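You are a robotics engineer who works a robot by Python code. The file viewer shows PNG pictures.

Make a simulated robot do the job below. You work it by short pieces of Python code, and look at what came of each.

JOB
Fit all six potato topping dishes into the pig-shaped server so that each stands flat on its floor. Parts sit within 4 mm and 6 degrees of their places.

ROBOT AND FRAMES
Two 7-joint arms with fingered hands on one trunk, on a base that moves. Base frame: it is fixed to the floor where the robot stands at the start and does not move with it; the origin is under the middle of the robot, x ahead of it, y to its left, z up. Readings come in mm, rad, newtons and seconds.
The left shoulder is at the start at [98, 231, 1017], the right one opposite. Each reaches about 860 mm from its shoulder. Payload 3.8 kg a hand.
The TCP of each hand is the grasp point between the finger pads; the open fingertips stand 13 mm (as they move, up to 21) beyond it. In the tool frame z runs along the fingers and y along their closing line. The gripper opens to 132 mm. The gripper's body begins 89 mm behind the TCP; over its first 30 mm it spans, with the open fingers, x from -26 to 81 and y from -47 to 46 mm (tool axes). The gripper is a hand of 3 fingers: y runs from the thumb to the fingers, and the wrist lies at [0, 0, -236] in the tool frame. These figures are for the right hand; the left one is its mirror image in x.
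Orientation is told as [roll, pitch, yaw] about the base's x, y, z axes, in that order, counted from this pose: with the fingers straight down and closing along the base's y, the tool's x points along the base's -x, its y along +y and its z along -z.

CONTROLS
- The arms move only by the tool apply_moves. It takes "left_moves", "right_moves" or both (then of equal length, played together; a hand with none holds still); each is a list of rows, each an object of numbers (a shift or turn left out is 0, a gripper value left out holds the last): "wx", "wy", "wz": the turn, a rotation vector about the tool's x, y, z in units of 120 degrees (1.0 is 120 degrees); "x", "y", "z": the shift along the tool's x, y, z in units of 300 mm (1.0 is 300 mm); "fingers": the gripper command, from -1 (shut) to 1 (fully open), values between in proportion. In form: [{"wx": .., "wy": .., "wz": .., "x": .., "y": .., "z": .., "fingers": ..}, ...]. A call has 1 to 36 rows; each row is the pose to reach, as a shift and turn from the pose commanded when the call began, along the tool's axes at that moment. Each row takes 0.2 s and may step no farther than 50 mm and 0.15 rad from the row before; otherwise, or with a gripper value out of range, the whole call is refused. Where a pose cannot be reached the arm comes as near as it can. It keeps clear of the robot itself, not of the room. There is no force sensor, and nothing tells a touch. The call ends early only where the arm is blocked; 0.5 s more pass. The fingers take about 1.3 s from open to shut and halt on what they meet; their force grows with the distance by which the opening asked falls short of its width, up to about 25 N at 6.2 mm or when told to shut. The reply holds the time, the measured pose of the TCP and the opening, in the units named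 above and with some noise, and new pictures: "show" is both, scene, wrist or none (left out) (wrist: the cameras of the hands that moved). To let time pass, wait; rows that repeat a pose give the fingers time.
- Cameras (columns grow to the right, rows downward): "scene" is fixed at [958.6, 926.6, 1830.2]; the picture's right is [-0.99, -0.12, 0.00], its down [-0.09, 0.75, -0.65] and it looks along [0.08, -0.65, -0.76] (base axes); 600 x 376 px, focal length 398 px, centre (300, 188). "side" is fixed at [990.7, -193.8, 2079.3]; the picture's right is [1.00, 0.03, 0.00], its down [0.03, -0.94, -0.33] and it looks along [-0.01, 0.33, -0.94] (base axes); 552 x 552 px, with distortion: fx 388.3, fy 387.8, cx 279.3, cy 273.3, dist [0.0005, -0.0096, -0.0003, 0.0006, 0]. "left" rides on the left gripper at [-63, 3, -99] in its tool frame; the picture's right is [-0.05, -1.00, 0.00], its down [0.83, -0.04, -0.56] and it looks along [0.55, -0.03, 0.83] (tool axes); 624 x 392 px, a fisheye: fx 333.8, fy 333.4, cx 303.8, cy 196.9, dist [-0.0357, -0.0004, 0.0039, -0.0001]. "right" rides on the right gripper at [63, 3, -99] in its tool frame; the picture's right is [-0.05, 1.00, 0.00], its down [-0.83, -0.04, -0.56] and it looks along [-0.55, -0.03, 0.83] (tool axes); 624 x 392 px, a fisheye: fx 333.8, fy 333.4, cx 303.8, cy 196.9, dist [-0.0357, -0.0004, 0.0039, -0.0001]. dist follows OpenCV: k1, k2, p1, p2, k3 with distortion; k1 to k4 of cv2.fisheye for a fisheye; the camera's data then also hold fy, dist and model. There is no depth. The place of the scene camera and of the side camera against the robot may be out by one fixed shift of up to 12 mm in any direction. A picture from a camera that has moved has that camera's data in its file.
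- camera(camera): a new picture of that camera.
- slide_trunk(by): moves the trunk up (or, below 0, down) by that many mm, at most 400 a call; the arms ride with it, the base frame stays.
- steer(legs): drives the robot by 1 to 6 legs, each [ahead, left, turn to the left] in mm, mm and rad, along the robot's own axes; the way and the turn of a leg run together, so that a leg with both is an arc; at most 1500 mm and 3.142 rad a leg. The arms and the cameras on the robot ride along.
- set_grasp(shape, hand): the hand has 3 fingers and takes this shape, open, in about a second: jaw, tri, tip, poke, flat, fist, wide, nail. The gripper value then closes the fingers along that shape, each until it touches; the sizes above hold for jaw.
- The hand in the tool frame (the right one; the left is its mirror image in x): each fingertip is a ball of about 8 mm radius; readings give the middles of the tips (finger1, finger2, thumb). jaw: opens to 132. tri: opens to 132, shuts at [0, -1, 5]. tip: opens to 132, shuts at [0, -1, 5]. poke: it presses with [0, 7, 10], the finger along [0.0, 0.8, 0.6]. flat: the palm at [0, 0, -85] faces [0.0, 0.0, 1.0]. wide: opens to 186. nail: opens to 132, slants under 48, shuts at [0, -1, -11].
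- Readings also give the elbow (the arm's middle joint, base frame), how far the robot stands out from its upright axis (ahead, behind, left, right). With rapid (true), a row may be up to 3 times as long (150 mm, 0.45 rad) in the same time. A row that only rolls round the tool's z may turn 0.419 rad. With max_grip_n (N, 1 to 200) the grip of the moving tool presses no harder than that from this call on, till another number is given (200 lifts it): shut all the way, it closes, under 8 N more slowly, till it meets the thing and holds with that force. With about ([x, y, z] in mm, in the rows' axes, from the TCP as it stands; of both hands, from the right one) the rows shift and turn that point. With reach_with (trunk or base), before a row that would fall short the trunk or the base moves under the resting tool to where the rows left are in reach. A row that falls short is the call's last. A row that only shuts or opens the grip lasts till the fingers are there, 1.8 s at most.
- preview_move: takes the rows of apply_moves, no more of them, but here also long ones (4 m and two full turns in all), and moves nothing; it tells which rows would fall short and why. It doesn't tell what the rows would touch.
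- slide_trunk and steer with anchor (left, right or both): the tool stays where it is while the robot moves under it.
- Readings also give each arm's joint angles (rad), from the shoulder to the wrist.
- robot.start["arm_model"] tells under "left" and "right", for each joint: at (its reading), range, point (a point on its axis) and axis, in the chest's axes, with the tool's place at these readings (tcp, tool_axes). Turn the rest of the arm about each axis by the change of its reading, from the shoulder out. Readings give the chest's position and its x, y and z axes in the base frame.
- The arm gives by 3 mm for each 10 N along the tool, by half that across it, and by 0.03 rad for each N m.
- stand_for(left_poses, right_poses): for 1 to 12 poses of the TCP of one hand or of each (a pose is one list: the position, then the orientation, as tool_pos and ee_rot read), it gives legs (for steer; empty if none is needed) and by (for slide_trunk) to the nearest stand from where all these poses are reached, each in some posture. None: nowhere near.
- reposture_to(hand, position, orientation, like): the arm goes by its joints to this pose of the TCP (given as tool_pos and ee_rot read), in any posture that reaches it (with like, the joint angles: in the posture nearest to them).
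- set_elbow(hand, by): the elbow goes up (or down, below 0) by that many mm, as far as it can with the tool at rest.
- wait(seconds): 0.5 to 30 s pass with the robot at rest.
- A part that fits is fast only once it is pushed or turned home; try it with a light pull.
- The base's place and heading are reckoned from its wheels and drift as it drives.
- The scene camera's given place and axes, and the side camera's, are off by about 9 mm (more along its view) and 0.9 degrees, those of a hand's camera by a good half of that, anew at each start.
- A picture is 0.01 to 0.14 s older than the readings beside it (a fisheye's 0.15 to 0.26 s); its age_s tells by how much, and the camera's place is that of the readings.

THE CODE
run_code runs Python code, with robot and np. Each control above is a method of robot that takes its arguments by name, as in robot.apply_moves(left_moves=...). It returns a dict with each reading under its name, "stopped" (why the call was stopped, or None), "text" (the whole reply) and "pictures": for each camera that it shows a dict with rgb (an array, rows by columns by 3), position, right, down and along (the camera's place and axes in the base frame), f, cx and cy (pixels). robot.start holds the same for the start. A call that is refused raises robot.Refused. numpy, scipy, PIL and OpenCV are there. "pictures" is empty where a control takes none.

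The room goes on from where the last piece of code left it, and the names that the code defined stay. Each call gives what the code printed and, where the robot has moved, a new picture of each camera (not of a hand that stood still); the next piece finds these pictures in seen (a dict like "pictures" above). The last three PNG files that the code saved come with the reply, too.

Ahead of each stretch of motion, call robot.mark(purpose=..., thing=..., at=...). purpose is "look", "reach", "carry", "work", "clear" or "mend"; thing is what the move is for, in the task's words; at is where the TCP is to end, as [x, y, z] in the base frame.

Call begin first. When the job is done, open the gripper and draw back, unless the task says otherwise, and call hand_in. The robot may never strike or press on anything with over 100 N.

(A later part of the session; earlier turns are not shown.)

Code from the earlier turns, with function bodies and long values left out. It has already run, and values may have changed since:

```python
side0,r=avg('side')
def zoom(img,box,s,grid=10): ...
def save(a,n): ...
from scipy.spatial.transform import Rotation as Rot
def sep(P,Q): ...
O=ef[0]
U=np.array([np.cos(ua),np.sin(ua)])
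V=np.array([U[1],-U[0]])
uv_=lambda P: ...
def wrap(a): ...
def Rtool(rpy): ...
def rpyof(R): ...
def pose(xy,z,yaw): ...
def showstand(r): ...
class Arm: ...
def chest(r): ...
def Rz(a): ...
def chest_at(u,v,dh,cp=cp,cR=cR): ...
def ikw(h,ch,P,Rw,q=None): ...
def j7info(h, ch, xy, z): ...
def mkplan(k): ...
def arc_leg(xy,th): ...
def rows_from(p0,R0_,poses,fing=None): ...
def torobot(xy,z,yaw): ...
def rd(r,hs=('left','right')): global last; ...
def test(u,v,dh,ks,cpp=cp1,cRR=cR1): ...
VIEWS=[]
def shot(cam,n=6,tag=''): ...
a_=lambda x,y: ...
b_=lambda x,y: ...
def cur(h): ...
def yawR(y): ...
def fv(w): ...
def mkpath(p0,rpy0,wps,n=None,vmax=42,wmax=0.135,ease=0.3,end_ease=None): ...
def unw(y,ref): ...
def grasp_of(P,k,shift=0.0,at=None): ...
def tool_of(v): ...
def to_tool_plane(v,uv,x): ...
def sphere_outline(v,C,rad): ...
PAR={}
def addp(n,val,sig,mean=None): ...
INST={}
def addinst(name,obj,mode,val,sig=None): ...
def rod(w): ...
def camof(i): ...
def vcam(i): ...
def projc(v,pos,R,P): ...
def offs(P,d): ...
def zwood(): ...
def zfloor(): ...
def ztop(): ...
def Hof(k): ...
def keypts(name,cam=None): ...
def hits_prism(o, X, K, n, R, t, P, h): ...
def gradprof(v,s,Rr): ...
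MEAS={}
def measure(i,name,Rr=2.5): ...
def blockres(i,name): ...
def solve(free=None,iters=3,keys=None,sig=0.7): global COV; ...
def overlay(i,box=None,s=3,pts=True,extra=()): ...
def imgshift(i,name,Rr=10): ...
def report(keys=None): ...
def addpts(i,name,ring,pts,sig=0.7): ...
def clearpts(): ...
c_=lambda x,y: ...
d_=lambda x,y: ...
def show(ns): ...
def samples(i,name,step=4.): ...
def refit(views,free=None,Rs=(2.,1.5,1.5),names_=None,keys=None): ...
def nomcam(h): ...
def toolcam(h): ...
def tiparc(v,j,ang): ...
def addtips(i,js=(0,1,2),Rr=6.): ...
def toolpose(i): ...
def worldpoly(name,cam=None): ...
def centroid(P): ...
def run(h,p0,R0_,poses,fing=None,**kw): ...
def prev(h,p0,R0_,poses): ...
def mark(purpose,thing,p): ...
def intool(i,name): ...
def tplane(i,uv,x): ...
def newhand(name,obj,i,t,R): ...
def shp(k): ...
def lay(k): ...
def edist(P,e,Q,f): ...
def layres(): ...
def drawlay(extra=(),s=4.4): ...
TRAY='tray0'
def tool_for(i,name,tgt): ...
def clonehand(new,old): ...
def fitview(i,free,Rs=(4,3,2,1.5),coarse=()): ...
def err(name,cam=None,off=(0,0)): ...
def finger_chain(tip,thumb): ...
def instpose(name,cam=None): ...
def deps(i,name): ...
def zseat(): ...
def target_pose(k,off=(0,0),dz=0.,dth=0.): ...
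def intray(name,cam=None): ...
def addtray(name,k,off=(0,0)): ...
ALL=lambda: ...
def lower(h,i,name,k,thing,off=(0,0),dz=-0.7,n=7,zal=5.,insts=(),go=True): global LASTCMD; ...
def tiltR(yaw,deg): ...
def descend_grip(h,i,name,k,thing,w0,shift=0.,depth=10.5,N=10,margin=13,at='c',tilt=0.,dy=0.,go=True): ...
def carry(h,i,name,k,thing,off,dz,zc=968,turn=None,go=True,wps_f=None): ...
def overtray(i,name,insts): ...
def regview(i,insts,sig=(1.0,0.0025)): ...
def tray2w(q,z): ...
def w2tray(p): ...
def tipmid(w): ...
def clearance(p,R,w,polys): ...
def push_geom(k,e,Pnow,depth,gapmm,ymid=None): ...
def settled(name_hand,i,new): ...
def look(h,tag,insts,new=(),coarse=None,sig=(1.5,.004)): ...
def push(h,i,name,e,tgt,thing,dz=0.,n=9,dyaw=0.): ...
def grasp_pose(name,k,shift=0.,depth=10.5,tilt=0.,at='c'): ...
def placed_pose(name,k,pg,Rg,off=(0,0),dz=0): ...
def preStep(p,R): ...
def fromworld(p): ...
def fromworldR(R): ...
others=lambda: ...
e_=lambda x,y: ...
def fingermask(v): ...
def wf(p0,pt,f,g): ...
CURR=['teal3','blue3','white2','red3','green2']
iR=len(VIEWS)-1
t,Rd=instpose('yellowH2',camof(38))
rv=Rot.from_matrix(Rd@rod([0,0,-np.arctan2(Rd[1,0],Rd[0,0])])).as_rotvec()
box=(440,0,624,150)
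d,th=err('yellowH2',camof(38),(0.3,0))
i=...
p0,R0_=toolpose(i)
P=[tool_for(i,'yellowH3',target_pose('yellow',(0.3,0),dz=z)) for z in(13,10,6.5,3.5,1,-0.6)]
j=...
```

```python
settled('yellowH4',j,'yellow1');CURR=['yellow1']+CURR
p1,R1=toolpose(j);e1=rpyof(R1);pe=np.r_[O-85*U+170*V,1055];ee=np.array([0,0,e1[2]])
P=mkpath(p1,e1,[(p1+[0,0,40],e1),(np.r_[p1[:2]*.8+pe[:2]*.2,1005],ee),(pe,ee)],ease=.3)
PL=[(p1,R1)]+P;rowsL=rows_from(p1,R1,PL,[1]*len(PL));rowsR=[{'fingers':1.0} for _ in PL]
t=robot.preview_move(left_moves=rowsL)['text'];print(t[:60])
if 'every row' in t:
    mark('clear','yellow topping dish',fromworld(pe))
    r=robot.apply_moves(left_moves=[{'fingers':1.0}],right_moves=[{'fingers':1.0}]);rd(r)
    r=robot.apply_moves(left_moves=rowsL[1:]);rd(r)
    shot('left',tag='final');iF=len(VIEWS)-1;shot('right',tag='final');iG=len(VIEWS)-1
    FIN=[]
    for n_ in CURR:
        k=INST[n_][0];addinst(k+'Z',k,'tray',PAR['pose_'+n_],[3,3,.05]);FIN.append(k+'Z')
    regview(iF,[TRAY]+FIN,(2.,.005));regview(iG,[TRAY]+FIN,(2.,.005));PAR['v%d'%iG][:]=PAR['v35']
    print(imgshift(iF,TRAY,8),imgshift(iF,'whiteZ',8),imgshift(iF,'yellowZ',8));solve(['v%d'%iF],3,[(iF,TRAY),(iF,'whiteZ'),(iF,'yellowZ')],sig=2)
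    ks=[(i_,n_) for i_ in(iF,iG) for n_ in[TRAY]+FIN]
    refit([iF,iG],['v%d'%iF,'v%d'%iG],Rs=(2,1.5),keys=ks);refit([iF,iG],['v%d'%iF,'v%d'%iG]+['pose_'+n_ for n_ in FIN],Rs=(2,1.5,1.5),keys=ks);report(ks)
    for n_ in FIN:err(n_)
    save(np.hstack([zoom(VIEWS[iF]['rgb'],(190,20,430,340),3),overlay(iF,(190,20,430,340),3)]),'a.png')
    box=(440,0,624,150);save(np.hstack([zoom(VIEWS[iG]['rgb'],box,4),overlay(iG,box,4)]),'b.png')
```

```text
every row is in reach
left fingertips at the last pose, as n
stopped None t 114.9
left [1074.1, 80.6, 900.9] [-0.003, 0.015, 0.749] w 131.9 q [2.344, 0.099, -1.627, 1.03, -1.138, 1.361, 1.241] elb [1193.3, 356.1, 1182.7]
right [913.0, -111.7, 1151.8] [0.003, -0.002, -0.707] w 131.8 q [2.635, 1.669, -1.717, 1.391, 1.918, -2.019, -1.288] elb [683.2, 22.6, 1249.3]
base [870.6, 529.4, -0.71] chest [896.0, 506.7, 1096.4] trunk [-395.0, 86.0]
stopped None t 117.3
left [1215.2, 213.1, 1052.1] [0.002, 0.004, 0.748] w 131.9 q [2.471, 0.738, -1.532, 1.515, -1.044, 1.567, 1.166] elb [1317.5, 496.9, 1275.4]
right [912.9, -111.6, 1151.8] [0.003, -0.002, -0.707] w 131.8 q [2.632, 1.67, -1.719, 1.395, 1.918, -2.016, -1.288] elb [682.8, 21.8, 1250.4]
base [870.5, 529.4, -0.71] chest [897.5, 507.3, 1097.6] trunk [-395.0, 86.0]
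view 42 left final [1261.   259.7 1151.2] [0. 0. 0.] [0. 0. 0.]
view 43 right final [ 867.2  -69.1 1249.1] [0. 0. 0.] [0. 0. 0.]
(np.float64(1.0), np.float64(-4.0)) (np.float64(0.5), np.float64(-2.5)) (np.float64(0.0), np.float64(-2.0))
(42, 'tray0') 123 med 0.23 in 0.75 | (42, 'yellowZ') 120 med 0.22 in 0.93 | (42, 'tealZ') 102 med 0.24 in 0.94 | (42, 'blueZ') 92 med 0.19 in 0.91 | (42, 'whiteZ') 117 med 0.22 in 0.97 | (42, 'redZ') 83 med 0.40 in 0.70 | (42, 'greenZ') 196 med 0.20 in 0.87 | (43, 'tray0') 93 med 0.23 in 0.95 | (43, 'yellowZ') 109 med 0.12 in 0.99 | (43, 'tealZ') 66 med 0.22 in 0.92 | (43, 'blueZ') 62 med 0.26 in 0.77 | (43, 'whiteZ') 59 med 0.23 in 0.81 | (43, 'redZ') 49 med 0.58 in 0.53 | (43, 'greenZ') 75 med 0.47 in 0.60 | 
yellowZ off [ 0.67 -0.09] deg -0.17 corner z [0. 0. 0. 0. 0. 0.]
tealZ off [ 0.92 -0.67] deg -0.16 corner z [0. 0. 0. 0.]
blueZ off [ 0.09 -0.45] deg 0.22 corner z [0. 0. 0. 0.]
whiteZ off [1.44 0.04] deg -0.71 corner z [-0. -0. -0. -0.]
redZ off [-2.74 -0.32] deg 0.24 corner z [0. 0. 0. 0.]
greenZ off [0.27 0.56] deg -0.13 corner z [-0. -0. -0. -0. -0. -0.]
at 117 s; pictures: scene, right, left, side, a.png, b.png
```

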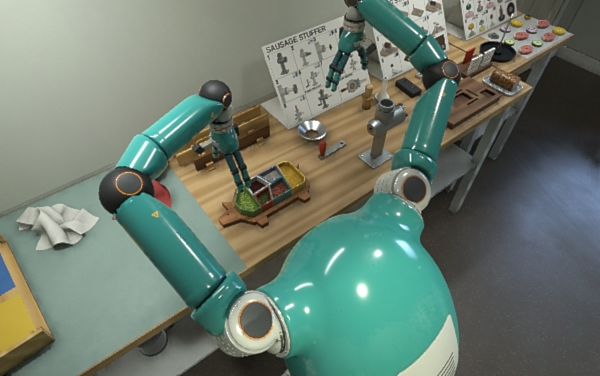

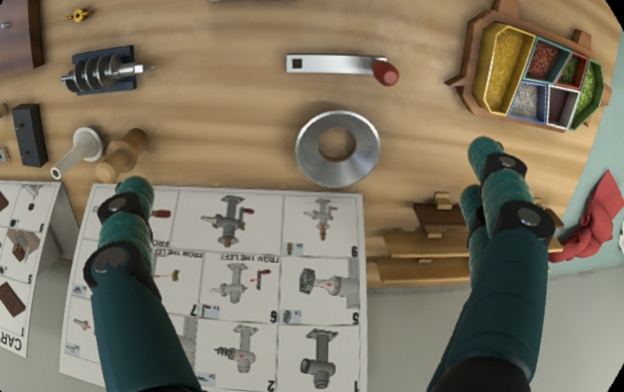

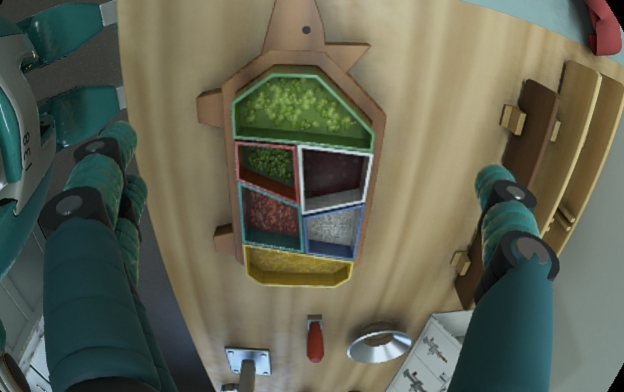

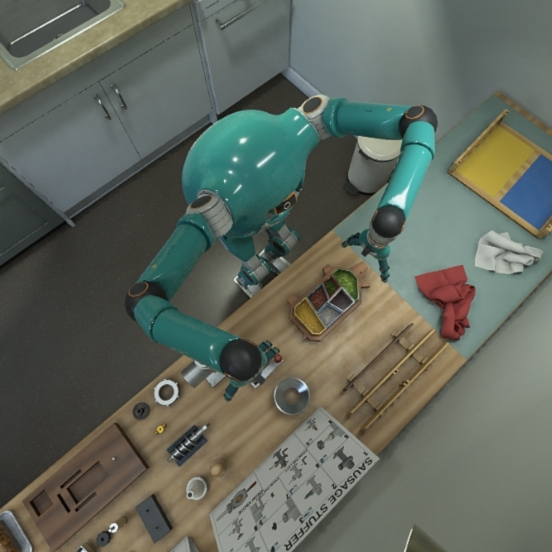

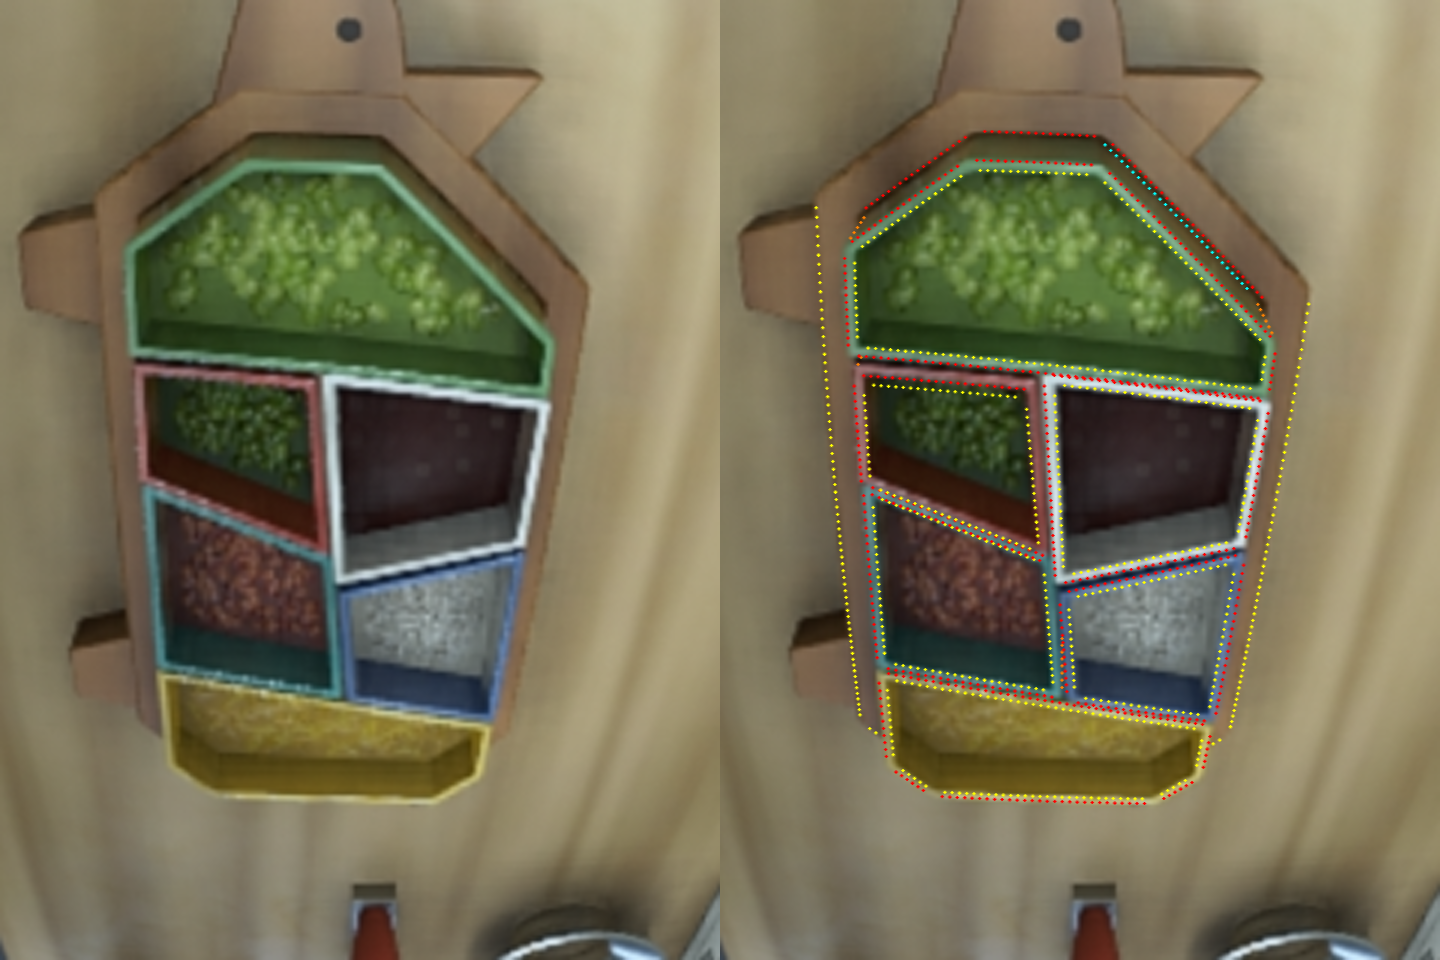

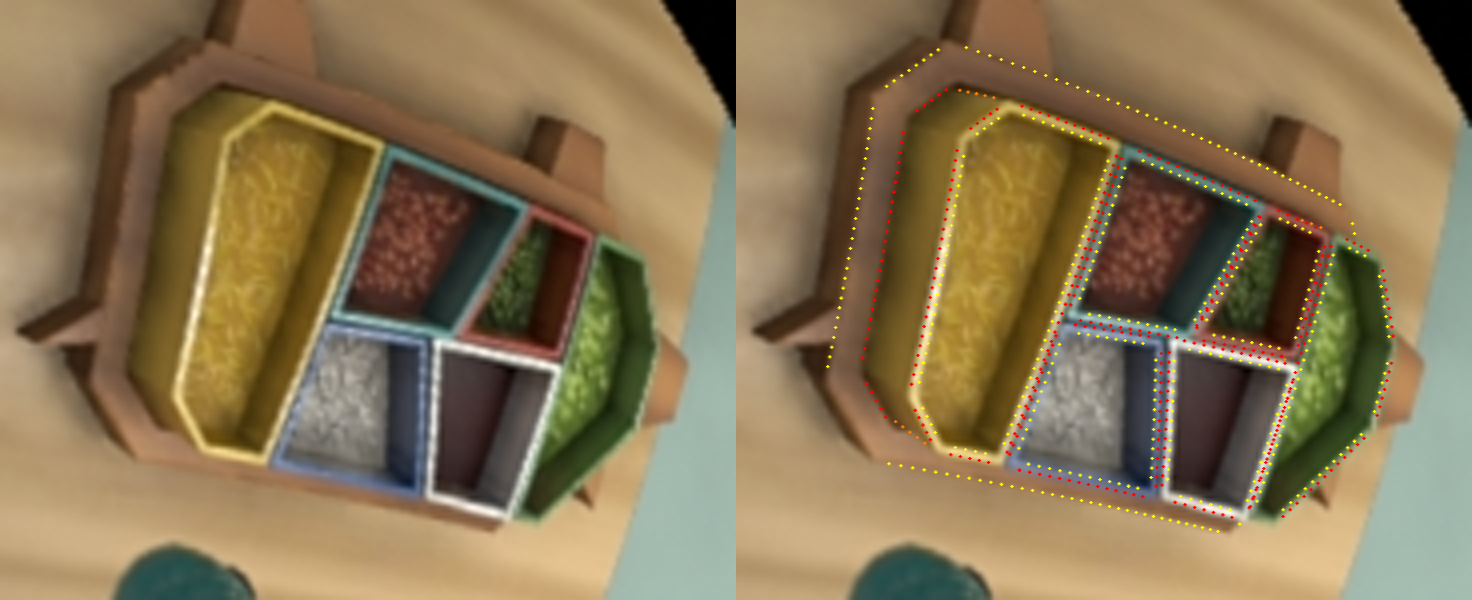

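```python
t,R=target_pose('red',(0.3,0));PAR['pose_redZ'][:]=[t[0],t[1],np.arctan2(R[1,0],R[0,0])]
refit([iF,iG],['v%d'%iF,'v%d'%iG]+['pose_'+n_ for n_ in FIN],Rs=(1.2,1.2,1.2),keys=ks);report([k for k in ks if 'red' in k[1]])
for n_ in FIN:err(n_)
FR=[]
for n_ in FIN:
    t,R=instpose(n_);addinst(n_+'f',INST[n_][0],'free',np.r_[t,0,0,PAR['pose_'+n_][2]],[3,3,4,.06,.06,.05]);FR.append(n_+'f')
    for i_ in(iF,iG):
        if (i_,n_) in MEAS: MEAS[(i_,n_+'f')]=MEAS[(i_,n_)]
solve(['pose_'+n_ for n_ in FR],4,[(i_,n_) for i_ in(iF,iG) for n_ in FR])
for n_ in FR:err(n_)
sd=robot.camera(camera='side')['pictures']['side']['rgb']
save(np.hstack([zoom(side0['rgb'],(120,180,552,520),2),zoom(sd,(120,180,552,520),2)]),'a.png');save(overlay(iF,(220,60,400,300),4),'b.png')
```

```text
(42, 'redZ') 91 med 0.22 in 0.95 | (43, 'redZ') 49 med 0.48 in 0.69 | 
yellowZ off [ 0.62 -0.1 ] deg -0.16 corner z [0. 0. 0. 0. 0. 0.]
tealZ off [ 0.87 -0.69] deg -0.14 corner z [0. 0. 0. 0.]
blueZ off [ 0.06 -0.48] deg 0.25 corner z [0. 0. 0. 0.]
whiteZ off [1.42 0.02] deg -0.69 corner z [-0. -0. -0. -0.]
redZ off [ 0.25 -0.27] deg 0.01 corner z [0. 0. 0. 0.]
greenZ off [0.26 0.56] deg -0.12 corner z [-0. -0. -0. -0. -0. -0.]
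yellowZf off [ 0.63 -0.11] deg -0.17 corner z [ 0.3  0.3  0.1  0.  -0.1  0.1]
tealZf off [ 0.92 -0.71] deg -0.20 corner z [0.  0.  0.2 0.3]
blueZf off [-0.03 -0.51] deg 0.30 corner z [-0.   0.1 -0.2 -0.5]
whiteZf off [1.55 0.03] deg -0.67 corner z [0.2 0.3 0.3 0.2]
redZf off [ 0.53 -0.35] deg -0.00 corner z [0.7 0.6 0.5 0.6]
greenZf off [0.25 0.5 ] deg -0.19 corner z [-0.3 -0.   0.2  0.3 -0.4 -0.5]
at 117 s; pictures: a.png, b.png
```

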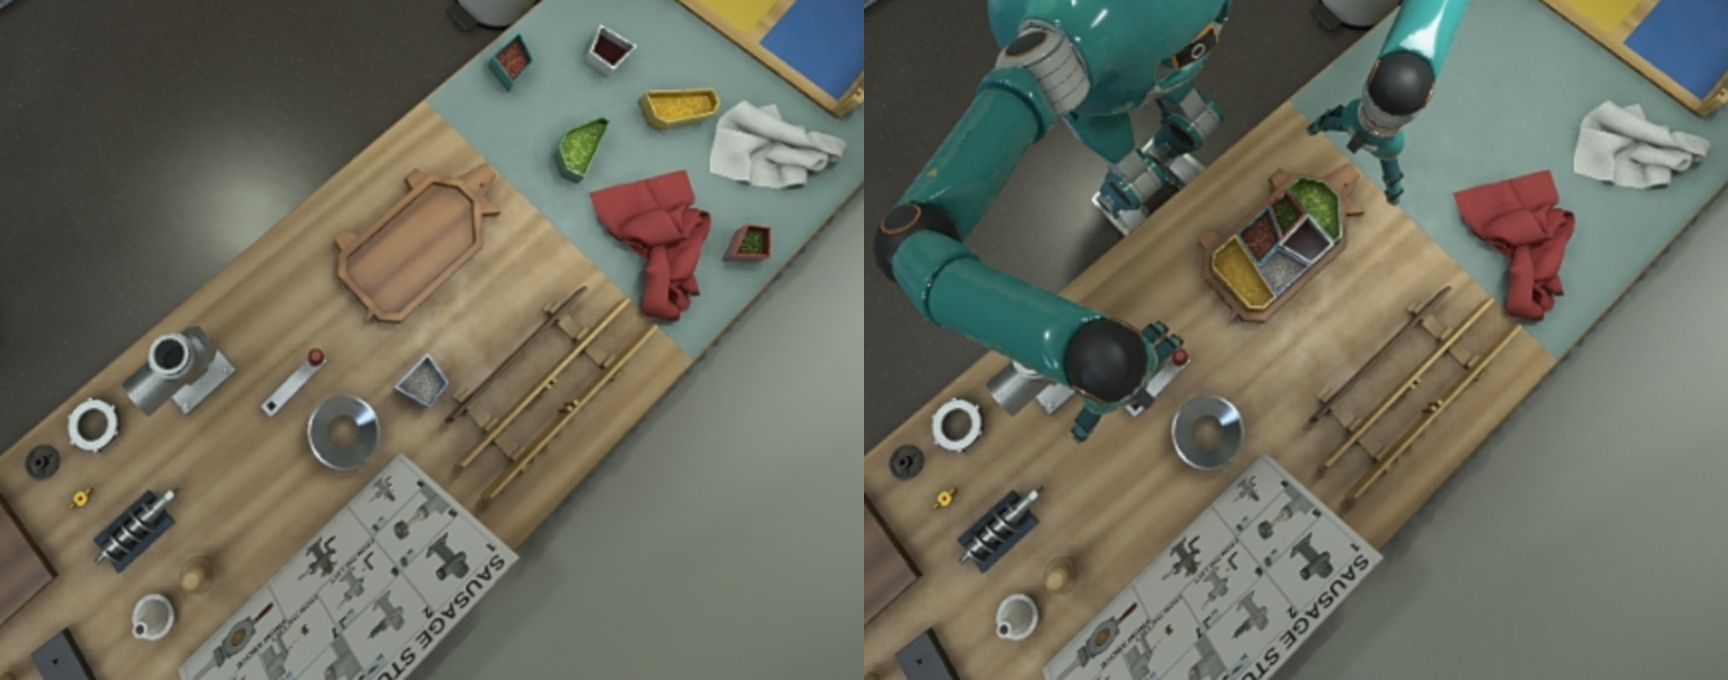

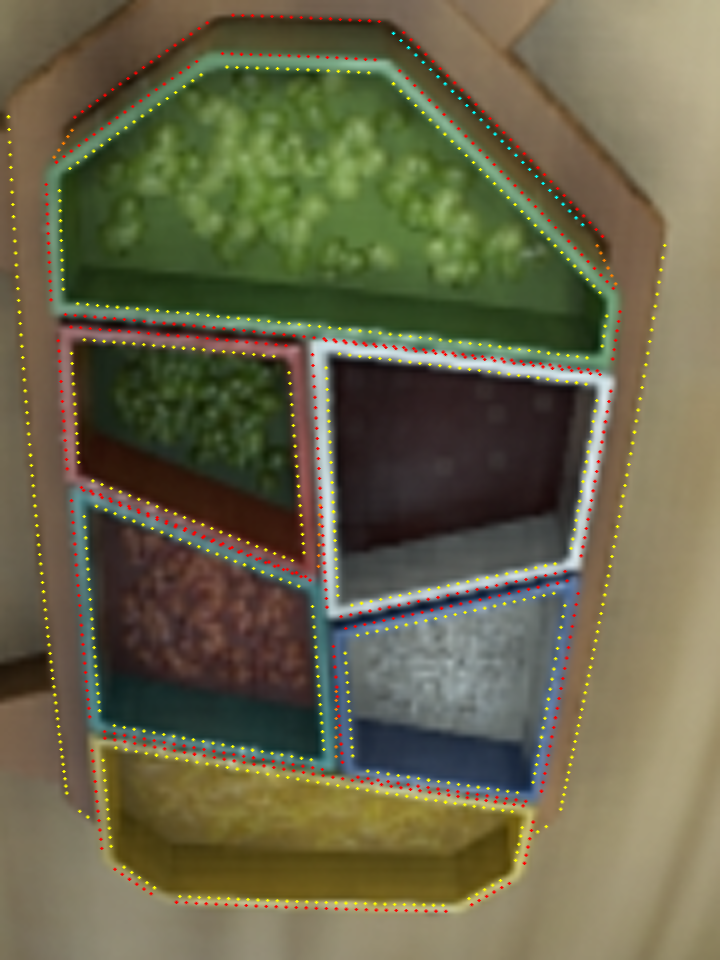

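Request:
hand_in()

```text
Handed in.
```

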